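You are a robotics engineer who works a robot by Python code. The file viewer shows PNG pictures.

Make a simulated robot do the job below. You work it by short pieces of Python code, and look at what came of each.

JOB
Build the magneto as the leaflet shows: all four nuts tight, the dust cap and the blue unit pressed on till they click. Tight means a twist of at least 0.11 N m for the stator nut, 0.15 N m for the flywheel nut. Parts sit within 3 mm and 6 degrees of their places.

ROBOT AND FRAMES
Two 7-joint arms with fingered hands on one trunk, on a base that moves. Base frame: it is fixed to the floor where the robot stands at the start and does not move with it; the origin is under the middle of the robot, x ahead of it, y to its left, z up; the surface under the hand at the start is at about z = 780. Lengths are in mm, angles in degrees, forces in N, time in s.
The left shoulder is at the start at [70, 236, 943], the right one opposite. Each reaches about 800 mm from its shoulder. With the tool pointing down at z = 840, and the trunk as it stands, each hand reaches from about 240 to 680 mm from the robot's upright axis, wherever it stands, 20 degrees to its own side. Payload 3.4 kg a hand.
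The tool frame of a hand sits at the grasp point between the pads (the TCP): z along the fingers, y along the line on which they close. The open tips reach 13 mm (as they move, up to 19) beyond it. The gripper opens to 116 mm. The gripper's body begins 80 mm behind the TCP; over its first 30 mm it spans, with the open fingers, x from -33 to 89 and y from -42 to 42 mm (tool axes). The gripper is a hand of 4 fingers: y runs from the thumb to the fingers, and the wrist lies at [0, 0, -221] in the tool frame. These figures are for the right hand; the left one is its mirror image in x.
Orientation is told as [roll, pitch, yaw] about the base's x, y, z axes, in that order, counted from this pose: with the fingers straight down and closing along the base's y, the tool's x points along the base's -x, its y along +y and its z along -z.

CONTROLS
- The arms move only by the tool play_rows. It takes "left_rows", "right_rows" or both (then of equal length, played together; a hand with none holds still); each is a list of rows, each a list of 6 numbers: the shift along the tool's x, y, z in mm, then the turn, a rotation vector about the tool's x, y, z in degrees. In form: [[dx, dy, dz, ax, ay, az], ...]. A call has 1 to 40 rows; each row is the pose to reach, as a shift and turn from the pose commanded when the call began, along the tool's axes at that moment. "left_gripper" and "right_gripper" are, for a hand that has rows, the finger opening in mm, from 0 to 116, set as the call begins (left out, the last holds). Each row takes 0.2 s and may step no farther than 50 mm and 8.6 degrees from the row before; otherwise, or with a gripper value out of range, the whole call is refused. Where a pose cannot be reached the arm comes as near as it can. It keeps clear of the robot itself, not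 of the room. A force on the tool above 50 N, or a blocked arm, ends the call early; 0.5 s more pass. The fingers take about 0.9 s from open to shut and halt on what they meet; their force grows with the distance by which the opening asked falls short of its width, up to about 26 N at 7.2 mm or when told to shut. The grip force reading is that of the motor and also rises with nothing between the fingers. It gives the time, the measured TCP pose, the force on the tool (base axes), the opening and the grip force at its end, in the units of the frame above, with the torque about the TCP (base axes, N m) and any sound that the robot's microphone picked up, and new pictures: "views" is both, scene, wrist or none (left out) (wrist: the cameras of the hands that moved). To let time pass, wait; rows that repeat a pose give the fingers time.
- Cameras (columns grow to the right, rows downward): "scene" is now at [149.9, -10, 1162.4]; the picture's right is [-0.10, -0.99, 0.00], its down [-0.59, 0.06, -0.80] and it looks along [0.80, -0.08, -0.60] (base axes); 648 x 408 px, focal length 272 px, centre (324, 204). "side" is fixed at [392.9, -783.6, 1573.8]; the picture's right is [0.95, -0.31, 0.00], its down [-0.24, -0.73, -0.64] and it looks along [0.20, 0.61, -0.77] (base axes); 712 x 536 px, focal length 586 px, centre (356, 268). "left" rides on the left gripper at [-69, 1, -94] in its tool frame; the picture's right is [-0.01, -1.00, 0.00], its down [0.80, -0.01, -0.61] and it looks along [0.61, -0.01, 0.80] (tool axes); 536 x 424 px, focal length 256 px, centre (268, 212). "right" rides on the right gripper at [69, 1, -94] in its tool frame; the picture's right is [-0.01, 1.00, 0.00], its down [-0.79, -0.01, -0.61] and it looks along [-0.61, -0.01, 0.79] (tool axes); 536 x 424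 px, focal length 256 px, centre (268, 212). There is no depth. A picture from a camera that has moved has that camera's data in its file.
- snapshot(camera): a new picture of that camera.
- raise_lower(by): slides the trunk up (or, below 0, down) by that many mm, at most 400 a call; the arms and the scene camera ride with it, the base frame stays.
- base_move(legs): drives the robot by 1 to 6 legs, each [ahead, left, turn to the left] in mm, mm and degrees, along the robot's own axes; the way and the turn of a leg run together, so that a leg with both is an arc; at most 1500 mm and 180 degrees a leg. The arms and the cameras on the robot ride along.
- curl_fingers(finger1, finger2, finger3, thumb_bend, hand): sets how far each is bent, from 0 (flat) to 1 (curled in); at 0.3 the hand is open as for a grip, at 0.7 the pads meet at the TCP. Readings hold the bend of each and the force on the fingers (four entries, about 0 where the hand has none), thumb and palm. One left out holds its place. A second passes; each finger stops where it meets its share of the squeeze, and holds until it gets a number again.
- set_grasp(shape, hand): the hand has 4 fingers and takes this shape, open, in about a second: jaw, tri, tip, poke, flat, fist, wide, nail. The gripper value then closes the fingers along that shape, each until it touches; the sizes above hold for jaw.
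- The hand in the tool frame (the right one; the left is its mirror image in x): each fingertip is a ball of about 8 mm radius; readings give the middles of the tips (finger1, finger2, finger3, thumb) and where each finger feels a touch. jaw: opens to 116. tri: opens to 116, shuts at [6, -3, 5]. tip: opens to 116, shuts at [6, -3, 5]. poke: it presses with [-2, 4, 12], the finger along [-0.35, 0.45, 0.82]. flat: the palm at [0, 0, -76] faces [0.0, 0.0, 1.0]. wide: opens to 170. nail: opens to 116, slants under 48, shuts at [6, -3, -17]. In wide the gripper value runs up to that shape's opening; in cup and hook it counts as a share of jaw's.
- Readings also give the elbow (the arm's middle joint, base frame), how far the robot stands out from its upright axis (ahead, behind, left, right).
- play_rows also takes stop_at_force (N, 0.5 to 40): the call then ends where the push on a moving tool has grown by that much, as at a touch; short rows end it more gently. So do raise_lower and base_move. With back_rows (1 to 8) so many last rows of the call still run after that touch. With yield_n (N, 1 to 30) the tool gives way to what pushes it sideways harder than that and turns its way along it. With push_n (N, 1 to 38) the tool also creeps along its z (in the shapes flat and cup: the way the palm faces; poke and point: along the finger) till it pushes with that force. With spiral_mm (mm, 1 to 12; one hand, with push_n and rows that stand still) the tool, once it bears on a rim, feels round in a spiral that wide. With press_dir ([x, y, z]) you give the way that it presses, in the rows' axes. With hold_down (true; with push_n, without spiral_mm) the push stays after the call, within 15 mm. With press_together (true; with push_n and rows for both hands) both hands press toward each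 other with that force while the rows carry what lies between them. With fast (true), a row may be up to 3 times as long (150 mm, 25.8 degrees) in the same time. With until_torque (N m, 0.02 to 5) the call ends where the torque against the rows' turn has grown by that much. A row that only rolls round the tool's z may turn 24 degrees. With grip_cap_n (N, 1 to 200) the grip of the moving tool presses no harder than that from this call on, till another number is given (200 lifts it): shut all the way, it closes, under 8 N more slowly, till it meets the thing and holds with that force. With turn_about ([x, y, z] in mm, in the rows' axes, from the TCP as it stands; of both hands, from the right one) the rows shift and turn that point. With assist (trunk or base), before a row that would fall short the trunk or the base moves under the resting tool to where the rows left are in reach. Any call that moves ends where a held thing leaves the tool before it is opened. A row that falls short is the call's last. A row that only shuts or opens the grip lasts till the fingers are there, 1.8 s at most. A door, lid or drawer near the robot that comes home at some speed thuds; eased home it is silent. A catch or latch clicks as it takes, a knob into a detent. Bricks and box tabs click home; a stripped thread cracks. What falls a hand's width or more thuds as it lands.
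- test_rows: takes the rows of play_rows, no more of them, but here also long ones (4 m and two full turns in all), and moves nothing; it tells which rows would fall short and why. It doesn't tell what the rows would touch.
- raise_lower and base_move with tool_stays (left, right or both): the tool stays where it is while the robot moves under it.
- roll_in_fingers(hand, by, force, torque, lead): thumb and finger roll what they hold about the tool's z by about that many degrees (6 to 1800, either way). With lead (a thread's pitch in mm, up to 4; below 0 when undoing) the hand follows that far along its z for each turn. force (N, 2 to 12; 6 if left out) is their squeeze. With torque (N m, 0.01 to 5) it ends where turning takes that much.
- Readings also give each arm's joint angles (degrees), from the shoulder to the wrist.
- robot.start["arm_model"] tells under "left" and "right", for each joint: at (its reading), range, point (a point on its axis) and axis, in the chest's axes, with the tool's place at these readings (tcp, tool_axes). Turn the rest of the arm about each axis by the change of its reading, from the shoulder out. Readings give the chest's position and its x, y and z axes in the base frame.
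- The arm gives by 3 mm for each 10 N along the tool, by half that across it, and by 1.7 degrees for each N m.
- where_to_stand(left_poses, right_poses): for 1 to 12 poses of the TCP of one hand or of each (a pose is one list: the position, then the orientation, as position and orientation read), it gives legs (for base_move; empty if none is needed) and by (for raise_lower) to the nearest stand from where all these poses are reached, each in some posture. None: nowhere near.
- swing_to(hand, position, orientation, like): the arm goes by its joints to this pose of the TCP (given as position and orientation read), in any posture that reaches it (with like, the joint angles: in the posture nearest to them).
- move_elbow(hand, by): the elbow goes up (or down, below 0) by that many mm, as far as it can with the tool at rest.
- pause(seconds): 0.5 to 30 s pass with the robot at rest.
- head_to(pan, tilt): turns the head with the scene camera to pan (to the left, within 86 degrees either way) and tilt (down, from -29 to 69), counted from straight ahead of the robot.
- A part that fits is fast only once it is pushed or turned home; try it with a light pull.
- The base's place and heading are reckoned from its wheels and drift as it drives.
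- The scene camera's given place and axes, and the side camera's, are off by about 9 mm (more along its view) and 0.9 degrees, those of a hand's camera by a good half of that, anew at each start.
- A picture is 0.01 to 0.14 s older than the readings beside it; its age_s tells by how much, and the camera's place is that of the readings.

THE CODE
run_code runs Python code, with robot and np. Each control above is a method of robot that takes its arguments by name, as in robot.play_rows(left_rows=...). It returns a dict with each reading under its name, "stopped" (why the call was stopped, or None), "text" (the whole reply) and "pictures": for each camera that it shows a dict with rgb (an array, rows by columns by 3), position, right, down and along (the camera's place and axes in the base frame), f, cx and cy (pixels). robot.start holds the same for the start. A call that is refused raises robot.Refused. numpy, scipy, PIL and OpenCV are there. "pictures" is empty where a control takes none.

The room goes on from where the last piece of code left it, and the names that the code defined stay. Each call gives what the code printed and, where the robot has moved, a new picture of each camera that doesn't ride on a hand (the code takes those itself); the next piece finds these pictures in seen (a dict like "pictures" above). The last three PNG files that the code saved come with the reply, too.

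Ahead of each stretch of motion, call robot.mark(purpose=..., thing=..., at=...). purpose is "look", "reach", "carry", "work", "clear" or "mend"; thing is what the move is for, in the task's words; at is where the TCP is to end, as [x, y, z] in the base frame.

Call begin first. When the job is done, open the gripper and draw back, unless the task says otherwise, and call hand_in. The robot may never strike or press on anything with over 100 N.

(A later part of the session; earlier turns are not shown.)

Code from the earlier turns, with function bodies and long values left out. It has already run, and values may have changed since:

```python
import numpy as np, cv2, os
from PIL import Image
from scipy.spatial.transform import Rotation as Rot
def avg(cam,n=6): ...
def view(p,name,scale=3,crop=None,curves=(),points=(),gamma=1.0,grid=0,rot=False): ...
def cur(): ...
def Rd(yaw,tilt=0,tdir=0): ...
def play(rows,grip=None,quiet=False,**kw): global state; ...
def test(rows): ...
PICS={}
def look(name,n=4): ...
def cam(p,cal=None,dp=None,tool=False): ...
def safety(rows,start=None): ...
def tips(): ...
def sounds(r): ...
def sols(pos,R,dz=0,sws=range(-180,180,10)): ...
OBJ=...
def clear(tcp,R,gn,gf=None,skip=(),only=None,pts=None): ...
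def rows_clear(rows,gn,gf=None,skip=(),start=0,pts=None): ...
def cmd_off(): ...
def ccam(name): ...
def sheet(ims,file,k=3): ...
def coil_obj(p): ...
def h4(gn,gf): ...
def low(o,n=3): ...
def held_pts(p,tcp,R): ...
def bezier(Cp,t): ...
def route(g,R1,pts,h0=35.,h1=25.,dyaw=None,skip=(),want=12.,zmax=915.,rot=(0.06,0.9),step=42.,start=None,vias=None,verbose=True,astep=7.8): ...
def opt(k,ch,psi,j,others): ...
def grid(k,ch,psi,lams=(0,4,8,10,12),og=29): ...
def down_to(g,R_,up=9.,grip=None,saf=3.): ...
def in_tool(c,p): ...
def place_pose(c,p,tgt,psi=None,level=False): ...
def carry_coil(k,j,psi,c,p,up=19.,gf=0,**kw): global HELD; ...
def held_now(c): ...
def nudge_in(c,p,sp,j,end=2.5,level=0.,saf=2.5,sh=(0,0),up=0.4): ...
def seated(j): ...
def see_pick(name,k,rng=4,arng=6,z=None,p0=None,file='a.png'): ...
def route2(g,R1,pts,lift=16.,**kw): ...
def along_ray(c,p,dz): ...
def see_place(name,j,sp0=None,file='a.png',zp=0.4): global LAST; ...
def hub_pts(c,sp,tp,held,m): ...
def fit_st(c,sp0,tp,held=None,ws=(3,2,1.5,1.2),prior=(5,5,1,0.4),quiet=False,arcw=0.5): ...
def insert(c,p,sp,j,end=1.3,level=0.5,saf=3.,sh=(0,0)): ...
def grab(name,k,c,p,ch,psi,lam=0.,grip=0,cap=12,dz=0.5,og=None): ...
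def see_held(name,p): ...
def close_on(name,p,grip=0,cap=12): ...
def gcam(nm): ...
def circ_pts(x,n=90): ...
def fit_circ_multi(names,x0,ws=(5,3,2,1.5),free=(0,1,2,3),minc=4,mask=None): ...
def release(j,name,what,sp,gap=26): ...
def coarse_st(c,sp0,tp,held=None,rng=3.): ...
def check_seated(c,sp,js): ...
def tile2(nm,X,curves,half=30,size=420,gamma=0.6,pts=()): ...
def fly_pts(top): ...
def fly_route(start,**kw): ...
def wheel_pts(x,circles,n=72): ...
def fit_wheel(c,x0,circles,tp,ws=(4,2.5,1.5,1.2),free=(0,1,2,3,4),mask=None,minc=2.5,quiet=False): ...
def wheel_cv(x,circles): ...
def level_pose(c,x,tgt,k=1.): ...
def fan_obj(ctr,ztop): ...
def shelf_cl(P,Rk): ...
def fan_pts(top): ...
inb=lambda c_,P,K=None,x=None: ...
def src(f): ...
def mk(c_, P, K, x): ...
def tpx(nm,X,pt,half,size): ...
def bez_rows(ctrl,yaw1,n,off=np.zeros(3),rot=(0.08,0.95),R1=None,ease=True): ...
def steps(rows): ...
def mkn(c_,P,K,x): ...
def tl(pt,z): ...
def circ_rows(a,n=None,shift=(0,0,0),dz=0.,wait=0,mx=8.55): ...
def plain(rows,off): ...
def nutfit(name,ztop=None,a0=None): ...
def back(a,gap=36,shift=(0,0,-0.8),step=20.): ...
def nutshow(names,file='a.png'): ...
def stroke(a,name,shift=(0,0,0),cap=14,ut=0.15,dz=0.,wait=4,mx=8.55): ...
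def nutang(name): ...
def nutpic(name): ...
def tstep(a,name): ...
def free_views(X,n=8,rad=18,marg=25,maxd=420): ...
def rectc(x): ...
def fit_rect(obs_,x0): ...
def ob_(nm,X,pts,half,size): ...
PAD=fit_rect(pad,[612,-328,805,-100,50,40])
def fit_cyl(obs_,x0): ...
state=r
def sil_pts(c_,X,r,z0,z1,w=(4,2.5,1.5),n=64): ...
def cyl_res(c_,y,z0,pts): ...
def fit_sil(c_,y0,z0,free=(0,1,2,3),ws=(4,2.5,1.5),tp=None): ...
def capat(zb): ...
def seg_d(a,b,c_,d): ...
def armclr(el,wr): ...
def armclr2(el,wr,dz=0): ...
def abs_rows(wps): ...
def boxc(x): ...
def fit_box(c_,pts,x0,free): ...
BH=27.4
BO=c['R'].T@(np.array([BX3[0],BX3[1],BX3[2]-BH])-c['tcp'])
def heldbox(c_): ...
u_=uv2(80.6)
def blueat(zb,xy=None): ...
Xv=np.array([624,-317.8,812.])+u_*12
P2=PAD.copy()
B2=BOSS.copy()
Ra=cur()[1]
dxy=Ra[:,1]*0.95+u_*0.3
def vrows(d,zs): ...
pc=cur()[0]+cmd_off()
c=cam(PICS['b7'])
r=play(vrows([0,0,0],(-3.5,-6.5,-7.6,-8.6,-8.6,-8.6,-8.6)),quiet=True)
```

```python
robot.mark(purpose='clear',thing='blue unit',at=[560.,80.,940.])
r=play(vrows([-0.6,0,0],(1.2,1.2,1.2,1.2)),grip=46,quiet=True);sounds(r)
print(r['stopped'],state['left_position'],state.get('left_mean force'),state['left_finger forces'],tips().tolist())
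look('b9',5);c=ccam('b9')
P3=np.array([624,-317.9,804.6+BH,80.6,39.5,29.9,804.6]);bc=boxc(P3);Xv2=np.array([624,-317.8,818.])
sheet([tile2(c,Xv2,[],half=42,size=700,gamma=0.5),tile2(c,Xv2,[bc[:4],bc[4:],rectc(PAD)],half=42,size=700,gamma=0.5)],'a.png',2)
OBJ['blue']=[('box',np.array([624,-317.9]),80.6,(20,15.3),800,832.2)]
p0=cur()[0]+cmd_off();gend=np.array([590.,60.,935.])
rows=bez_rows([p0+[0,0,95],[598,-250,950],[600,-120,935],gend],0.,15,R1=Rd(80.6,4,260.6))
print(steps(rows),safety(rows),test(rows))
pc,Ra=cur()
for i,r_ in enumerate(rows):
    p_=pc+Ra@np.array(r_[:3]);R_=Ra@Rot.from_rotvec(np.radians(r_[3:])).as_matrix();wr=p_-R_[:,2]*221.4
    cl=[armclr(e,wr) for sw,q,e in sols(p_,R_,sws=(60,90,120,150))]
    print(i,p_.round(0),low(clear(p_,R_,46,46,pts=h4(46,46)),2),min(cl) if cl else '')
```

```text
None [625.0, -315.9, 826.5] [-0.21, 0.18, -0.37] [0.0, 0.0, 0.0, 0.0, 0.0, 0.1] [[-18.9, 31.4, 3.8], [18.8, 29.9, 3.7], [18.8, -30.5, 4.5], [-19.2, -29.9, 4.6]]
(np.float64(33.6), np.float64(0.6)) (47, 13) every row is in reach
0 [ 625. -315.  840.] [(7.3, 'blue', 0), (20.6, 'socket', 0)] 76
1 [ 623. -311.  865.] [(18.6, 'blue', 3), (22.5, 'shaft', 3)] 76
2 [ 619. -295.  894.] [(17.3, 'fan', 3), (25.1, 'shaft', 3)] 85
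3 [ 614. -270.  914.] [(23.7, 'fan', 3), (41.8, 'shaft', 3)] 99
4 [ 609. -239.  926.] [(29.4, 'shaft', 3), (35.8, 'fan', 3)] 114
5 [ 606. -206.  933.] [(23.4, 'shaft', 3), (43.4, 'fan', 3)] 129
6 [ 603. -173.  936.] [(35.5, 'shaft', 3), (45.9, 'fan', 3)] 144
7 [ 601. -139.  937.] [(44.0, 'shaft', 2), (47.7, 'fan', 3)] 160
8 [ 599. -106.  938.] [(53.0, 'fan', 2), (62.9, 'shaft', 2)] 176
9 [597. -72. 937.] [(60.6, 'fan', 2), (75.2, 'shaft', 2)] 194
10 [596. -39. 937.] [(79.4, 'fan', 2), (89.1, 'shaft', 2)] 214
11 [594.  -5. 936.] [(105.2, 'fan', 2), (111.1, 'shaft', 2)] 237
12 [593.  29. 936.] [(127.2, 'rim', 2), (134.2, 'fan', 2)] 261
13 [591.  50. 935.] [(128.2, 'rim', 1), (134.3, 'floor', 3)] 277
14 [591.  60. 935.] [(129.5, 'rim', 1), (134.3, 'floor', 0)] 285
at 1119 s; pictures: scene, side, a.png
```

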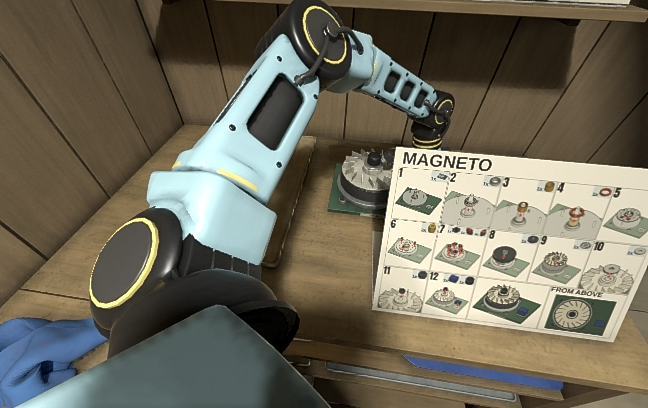

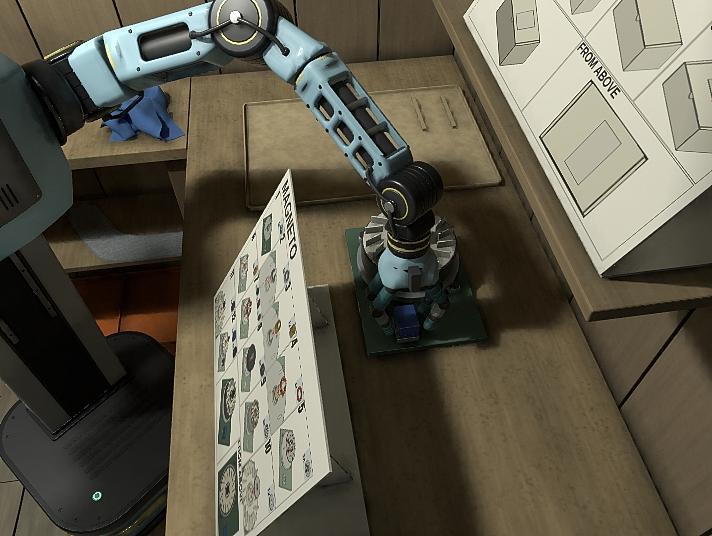

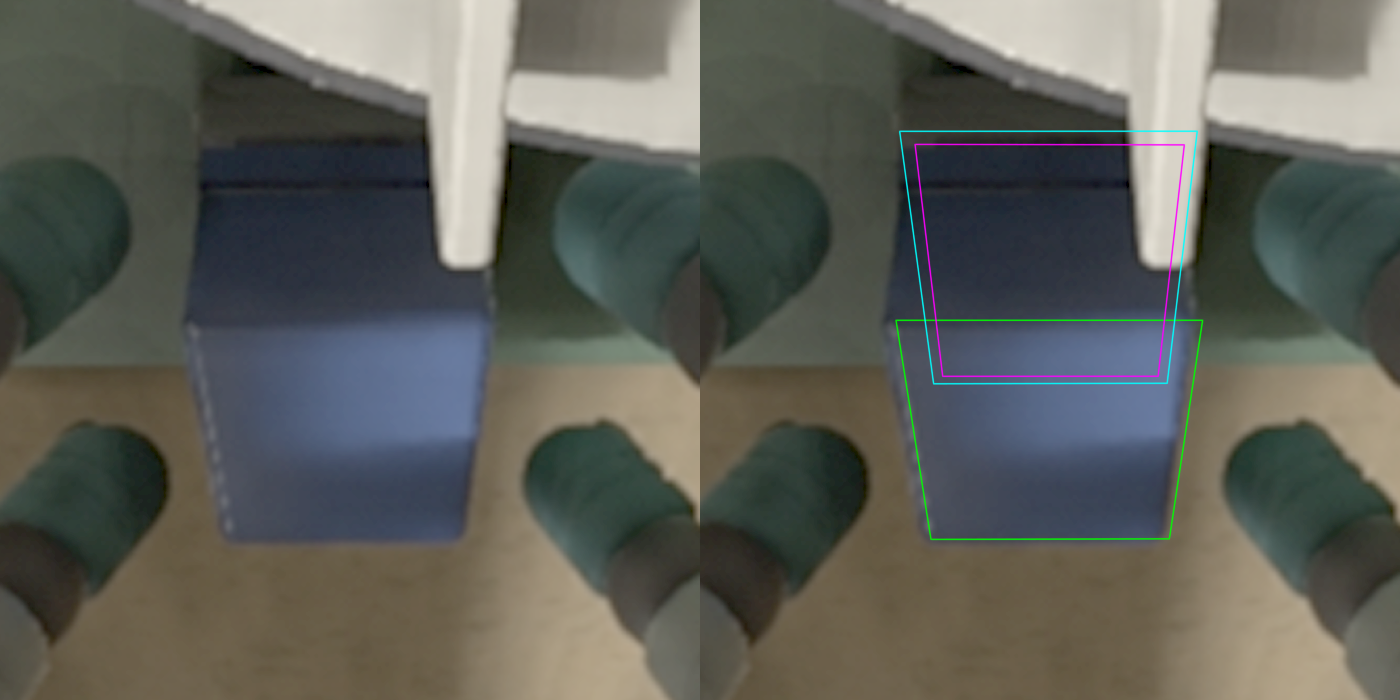

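```python
gend=np.array([610.,70.,935.])
rows=bez_rows([p0+[0,0,105],[615,-270,955],[622,-130,935],gend],0.,16,R1=Rd(80.6,6,260.6),rot=(0.4,1.0))
t=test(rows);sf=safety(rows);cl=[rows_clear(rows,g_,g_,pts=h4(g_,g_)) for g_ in (46,80,116)];print(steps(rows),sf,t,cl)
assert 'every row is in reach' in t and min(sf)>=18 and min(k[0] for k in cl)>5
robot.mark(purpose='clear',thing='blue unit',at=[610.,70.,935.])
r=play(rows,grip=116);sounds(r);print(state['left_finger forces'])
look('z1',5)
sd_=avg('side',8);sc_=avg('scene',8)
view(sd_,'a.png',5,crop=(335,190,505,370),gamma=0.7)
view(sc_,'b.png',8,crop=(320,135,410,225),gamma=0.8)
view(ccam('z1'),'c.png',2,gamma=0.7)
```

```text
(np.float64(32.4), np.float64(0.6)) (36, 28) every row is in reach [(7.1, 'blue', 0, 0), (18.4, 'shaft', 3, 5), (22.9, 'fan', 3, 0)]
stopped: None | clock 1122.8 | position [610.1, 71.4, 934.3] | orientation [0.2, 6.3, 80.6] | ft_force [0.3, -0.4, 0.5] | moment [-0.02, -0.03, -0.01] | finger_gap 115.0 | grasp_force 0.1 | joint angles [39.3, 136.7, -58.8, 111.1, -53.5, 68.5, 26.4] | elbow [366.8, 256.2, 1234.3]
    left joints allow a turn about the tool's z of : [210.0, -160.0]
[0.0, 0.0, 0.0, 0.0, 0.0, 0.0]
at 1123 s; pictures: scene, side, a.png, b.png, c.png
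```

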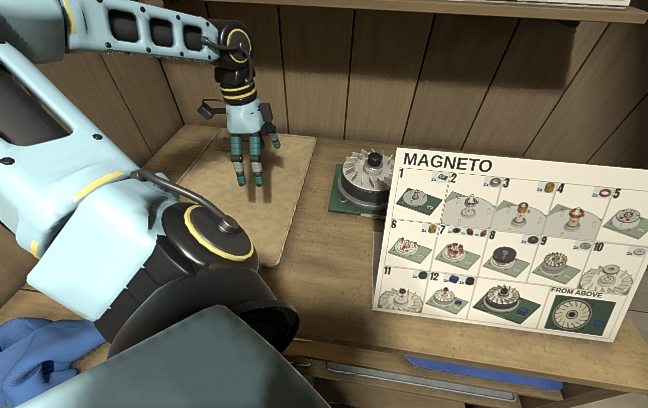

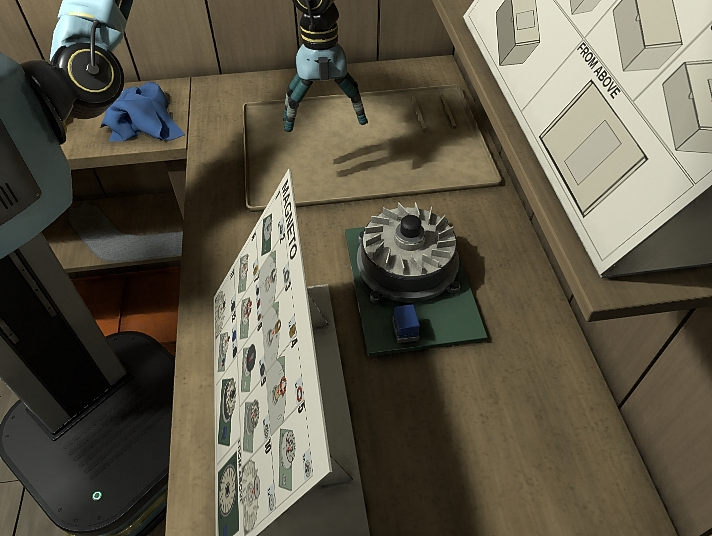

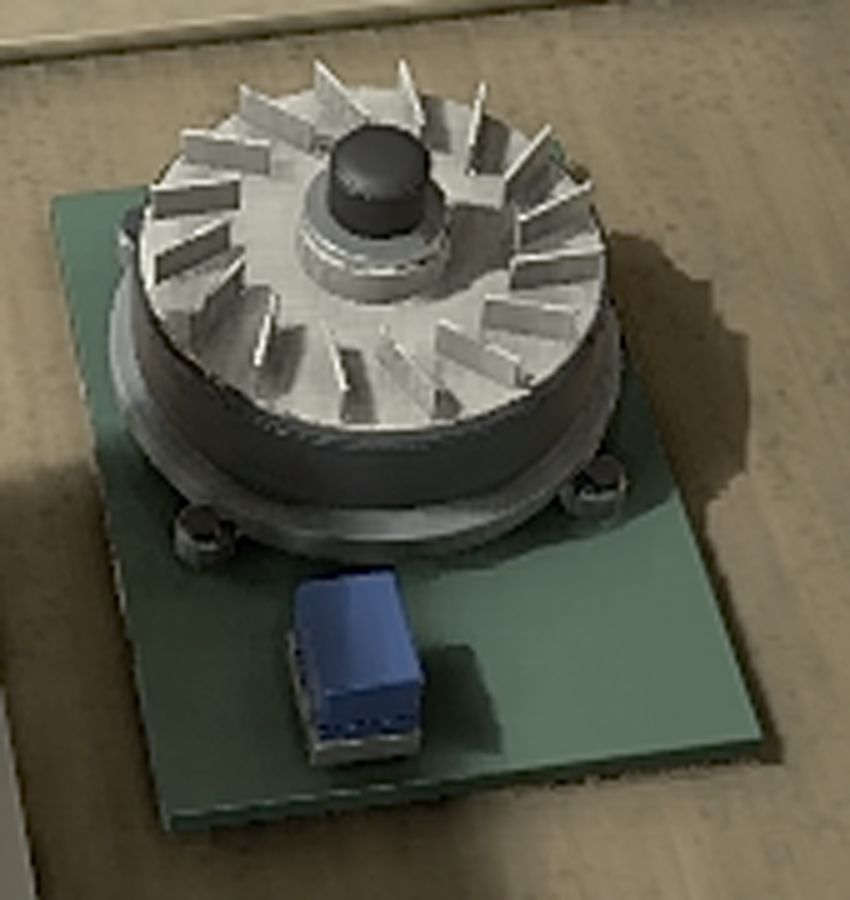

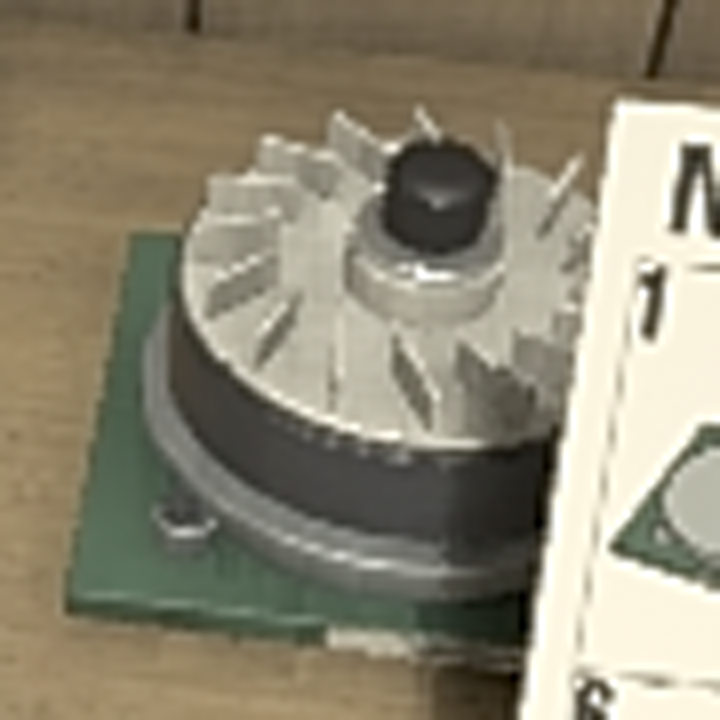

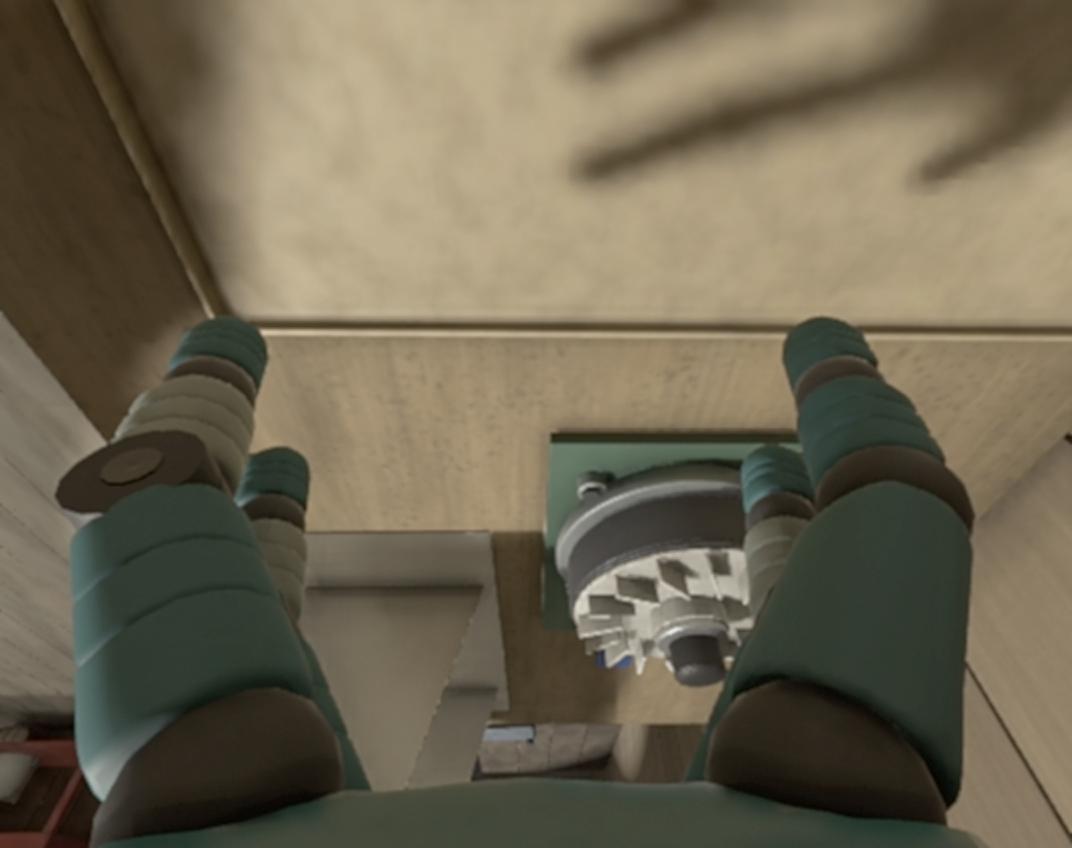

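```python
s0=robot.start['pictures'].get('side') if 'pictures' in robot.start else None
print(None if s0 is None else s0['rgb'].shape)
if s0 is not None:
    Image.fromarray(np.hstack([s0['rgb'],sd_['rgb']])).save('a.png')
ks=list(PICS.keys());i0=ks.index('c1a') if 'c1a' in ks else len(ks)
print(ks[max(0,i0-175):i0])
```

```text
(536, 712, 3)
['O9', 'Q1', 'Q2', 'Q3', 'Q4', 'Q5', 'Q6', 'Q7', 'Q8', 'ST1', 'ST2', 'ST3', 'ST4', 'ST5', 'ST6', 'ST7', 'ST8', 'ST9', 'ST10', 'ST11', 'ST12', 'ST13', 'ST14', 'U1', 'U2', 'V1', 'V2', 'V3', 'V4', 'V5', 'V6', 'V7', 'V8', 'V9', 'V10', 'V11', 'W0a', 'W0b', 'W1a', 'W1b', 'W2a', 'W2b', 'W3a', 'W3b', 'W4a', 'W4b', 'W5a', 'W5b', 'W6a', 'W6b', 'W7a', 'W7b', 'W8a', 'W8b', 'W9a', 'W9b', 'W10a', 'W10b', 'W11a', 'W11b', 'W12a', 'W12b', 'W13a', 'W13b', 'W14a', 'W14b', 'W15a', 'W15b', 'W16a', 'W16b', 'W17a', 'W17b', 'X0', 'X1', 'X2', 'X3', 'X4', 'X5', 'X6', 'Y0', 'Y1', 'Y2', 'Y3', 'Y4', 'Y5', 'Z0', 'Z1', 'Z2', 'Z3', 'Z4', 'Z5', 'Z6', 'Z7', 'Z8', 'Z9', 'Z10', 'Z11', 'Z12', 'Z13', 'Z14', 'Z15', 'Z16', 'Z17', 'L0a', 'L0b', 'L1a', 'L1b', 'L2a', 'L2b', 'L3a', 'L3b', 'L4', 'L5', 'L6', 'L7', 'L8', 'L9', 'L10', 'L11', 'L12', 'L13', 'L14', 'L15', 'L16', 'L17', 'M0', 'M1', 'M4', 'M5', 'M6', 'L18', 'L19', 'L20', 'L21', 'L22', 'L23', 'L24', 'L25', 'L26', 'L27', 'L28', 'L29', 'L30', 'R0', 'R1', 'R2', 'R3', 'R4', 'R5', 'R6', 'R7', 'R8', 'R9', 'R10', 'R11', 'R12', 'R13', 'R14', 'R15', 'R16', 'R17', 'R18', 'R19', 'R20', 'R21', 'R22', 'R23', 'R24', 'R25', 'R26', 'R27', 'R28', 'R29', 'R30', 'R31']
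at 1123 s; pictures: a.png
```

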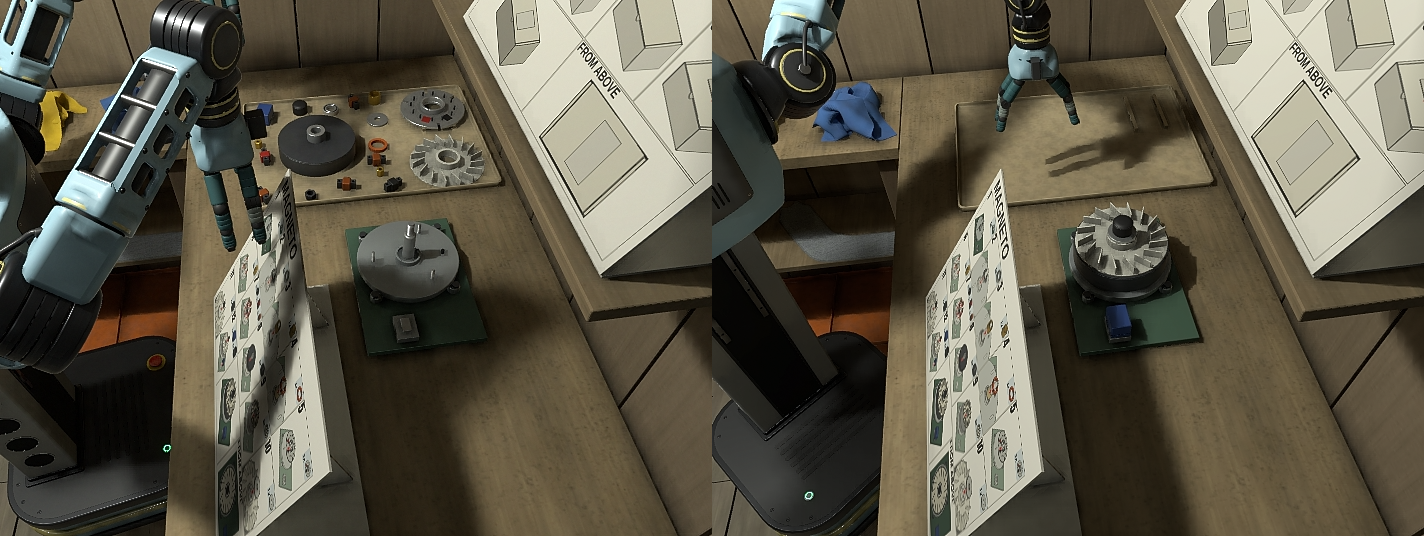

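```python
ims=[]
for nm in ('X4','X5','X6','L28','L29','L30','R28','R29','R30'):
    c_=cam(PICS[nm]);tp=PICS[nm]['tips'];gn=tp[0,1]-tp[3,1];gf=tp[1,1]-tp[2,1]
    print(nm,tp.tolist())
    near=abs(gn-24)<abs(gf-24);o=np.array([-18.7 if near else 19.1,0.3,2.])
    ims.append(tile2(nm,c_['tcp']+c_['R']@o,[],half=17,size=400,gamma=0.6))
sheet(ims,'a.png',3)
```

```text
X4 [[-19.1, 18.0, 4.6], [18.9, 16.9, 4.8], [19.1, -19.1, 5.1], [-19.1, -17.1, 4.3]]
X5 [[-19.1, 11.5, 3.6], [18.7, 3.7, 4.1], [18.7, -6.5, 3.6], [-18.6, -13.2, 3.6]]
X6 [[-18.7, 11.0, 4.2], [18.7, 3.7, 4.1], [18.7, -6.5, 3.6], [-19.5, -14.5, 3.3]]
L28 [[-19.3, 5.9, 3.8], [19.2, 11.6, 4.3], [18.5, -12.8, 3.7], [-18.7, -4.1, 2.6]]
L29 [[-18.4, 5.7, 3.4], [19.8, 12.3, 3.9], [18.5, -11.6, 2.9], [-18.6, -4.6, 3.4]]
L30 [[-18.6, 3.5, 2.9], [18.2, 11.9, 4.9], [18.9, -13.3, 3.9], [-19.4, -6.1, 3.0]]
R28 [[-18.6, 5.7, 3.6], [18.9, 11.1, 5.0], [19.0, -14.3, 4.4], [-18.3, -4.7, 2.4]]
R29 [[-18.6, 5.7, 3.6], [19.5, 11.9, 5.7], [19.0, -14.3, 4.4], [-18.3, -4.7, 2.4]]
R30 [[-18.6, 5.7, 3.6], [19.5, 11.9, 5.7], [19.0, -14.3, 4.4], [-18.3, -4.7, 2.4]]
at 1123 s; pictures: a.png
```

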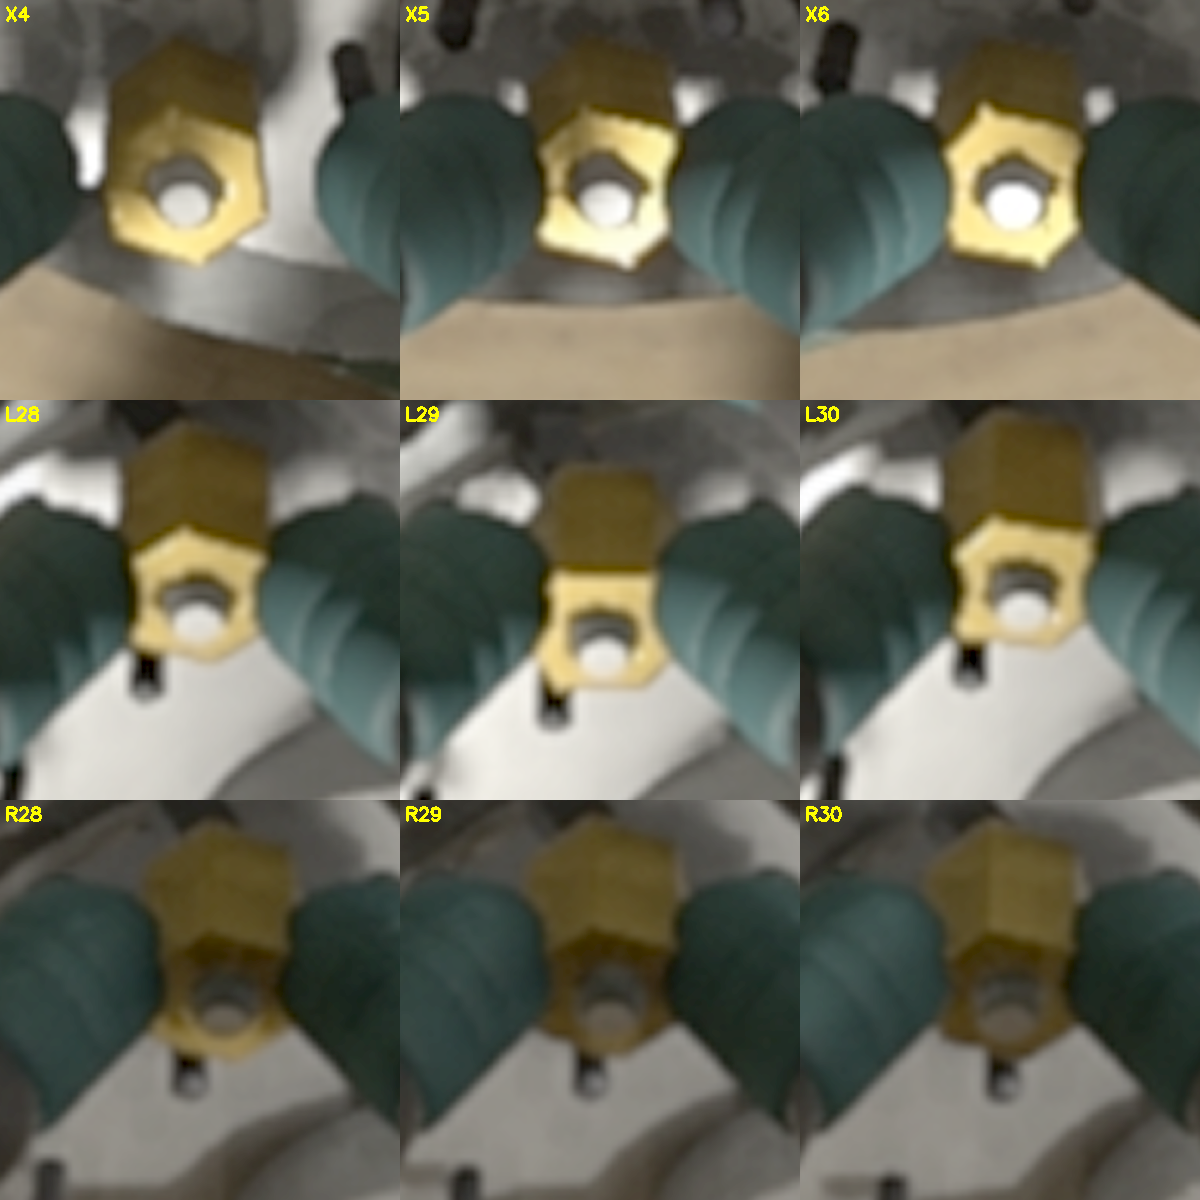

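Request:
hand_in()

```text
Handed in.
```

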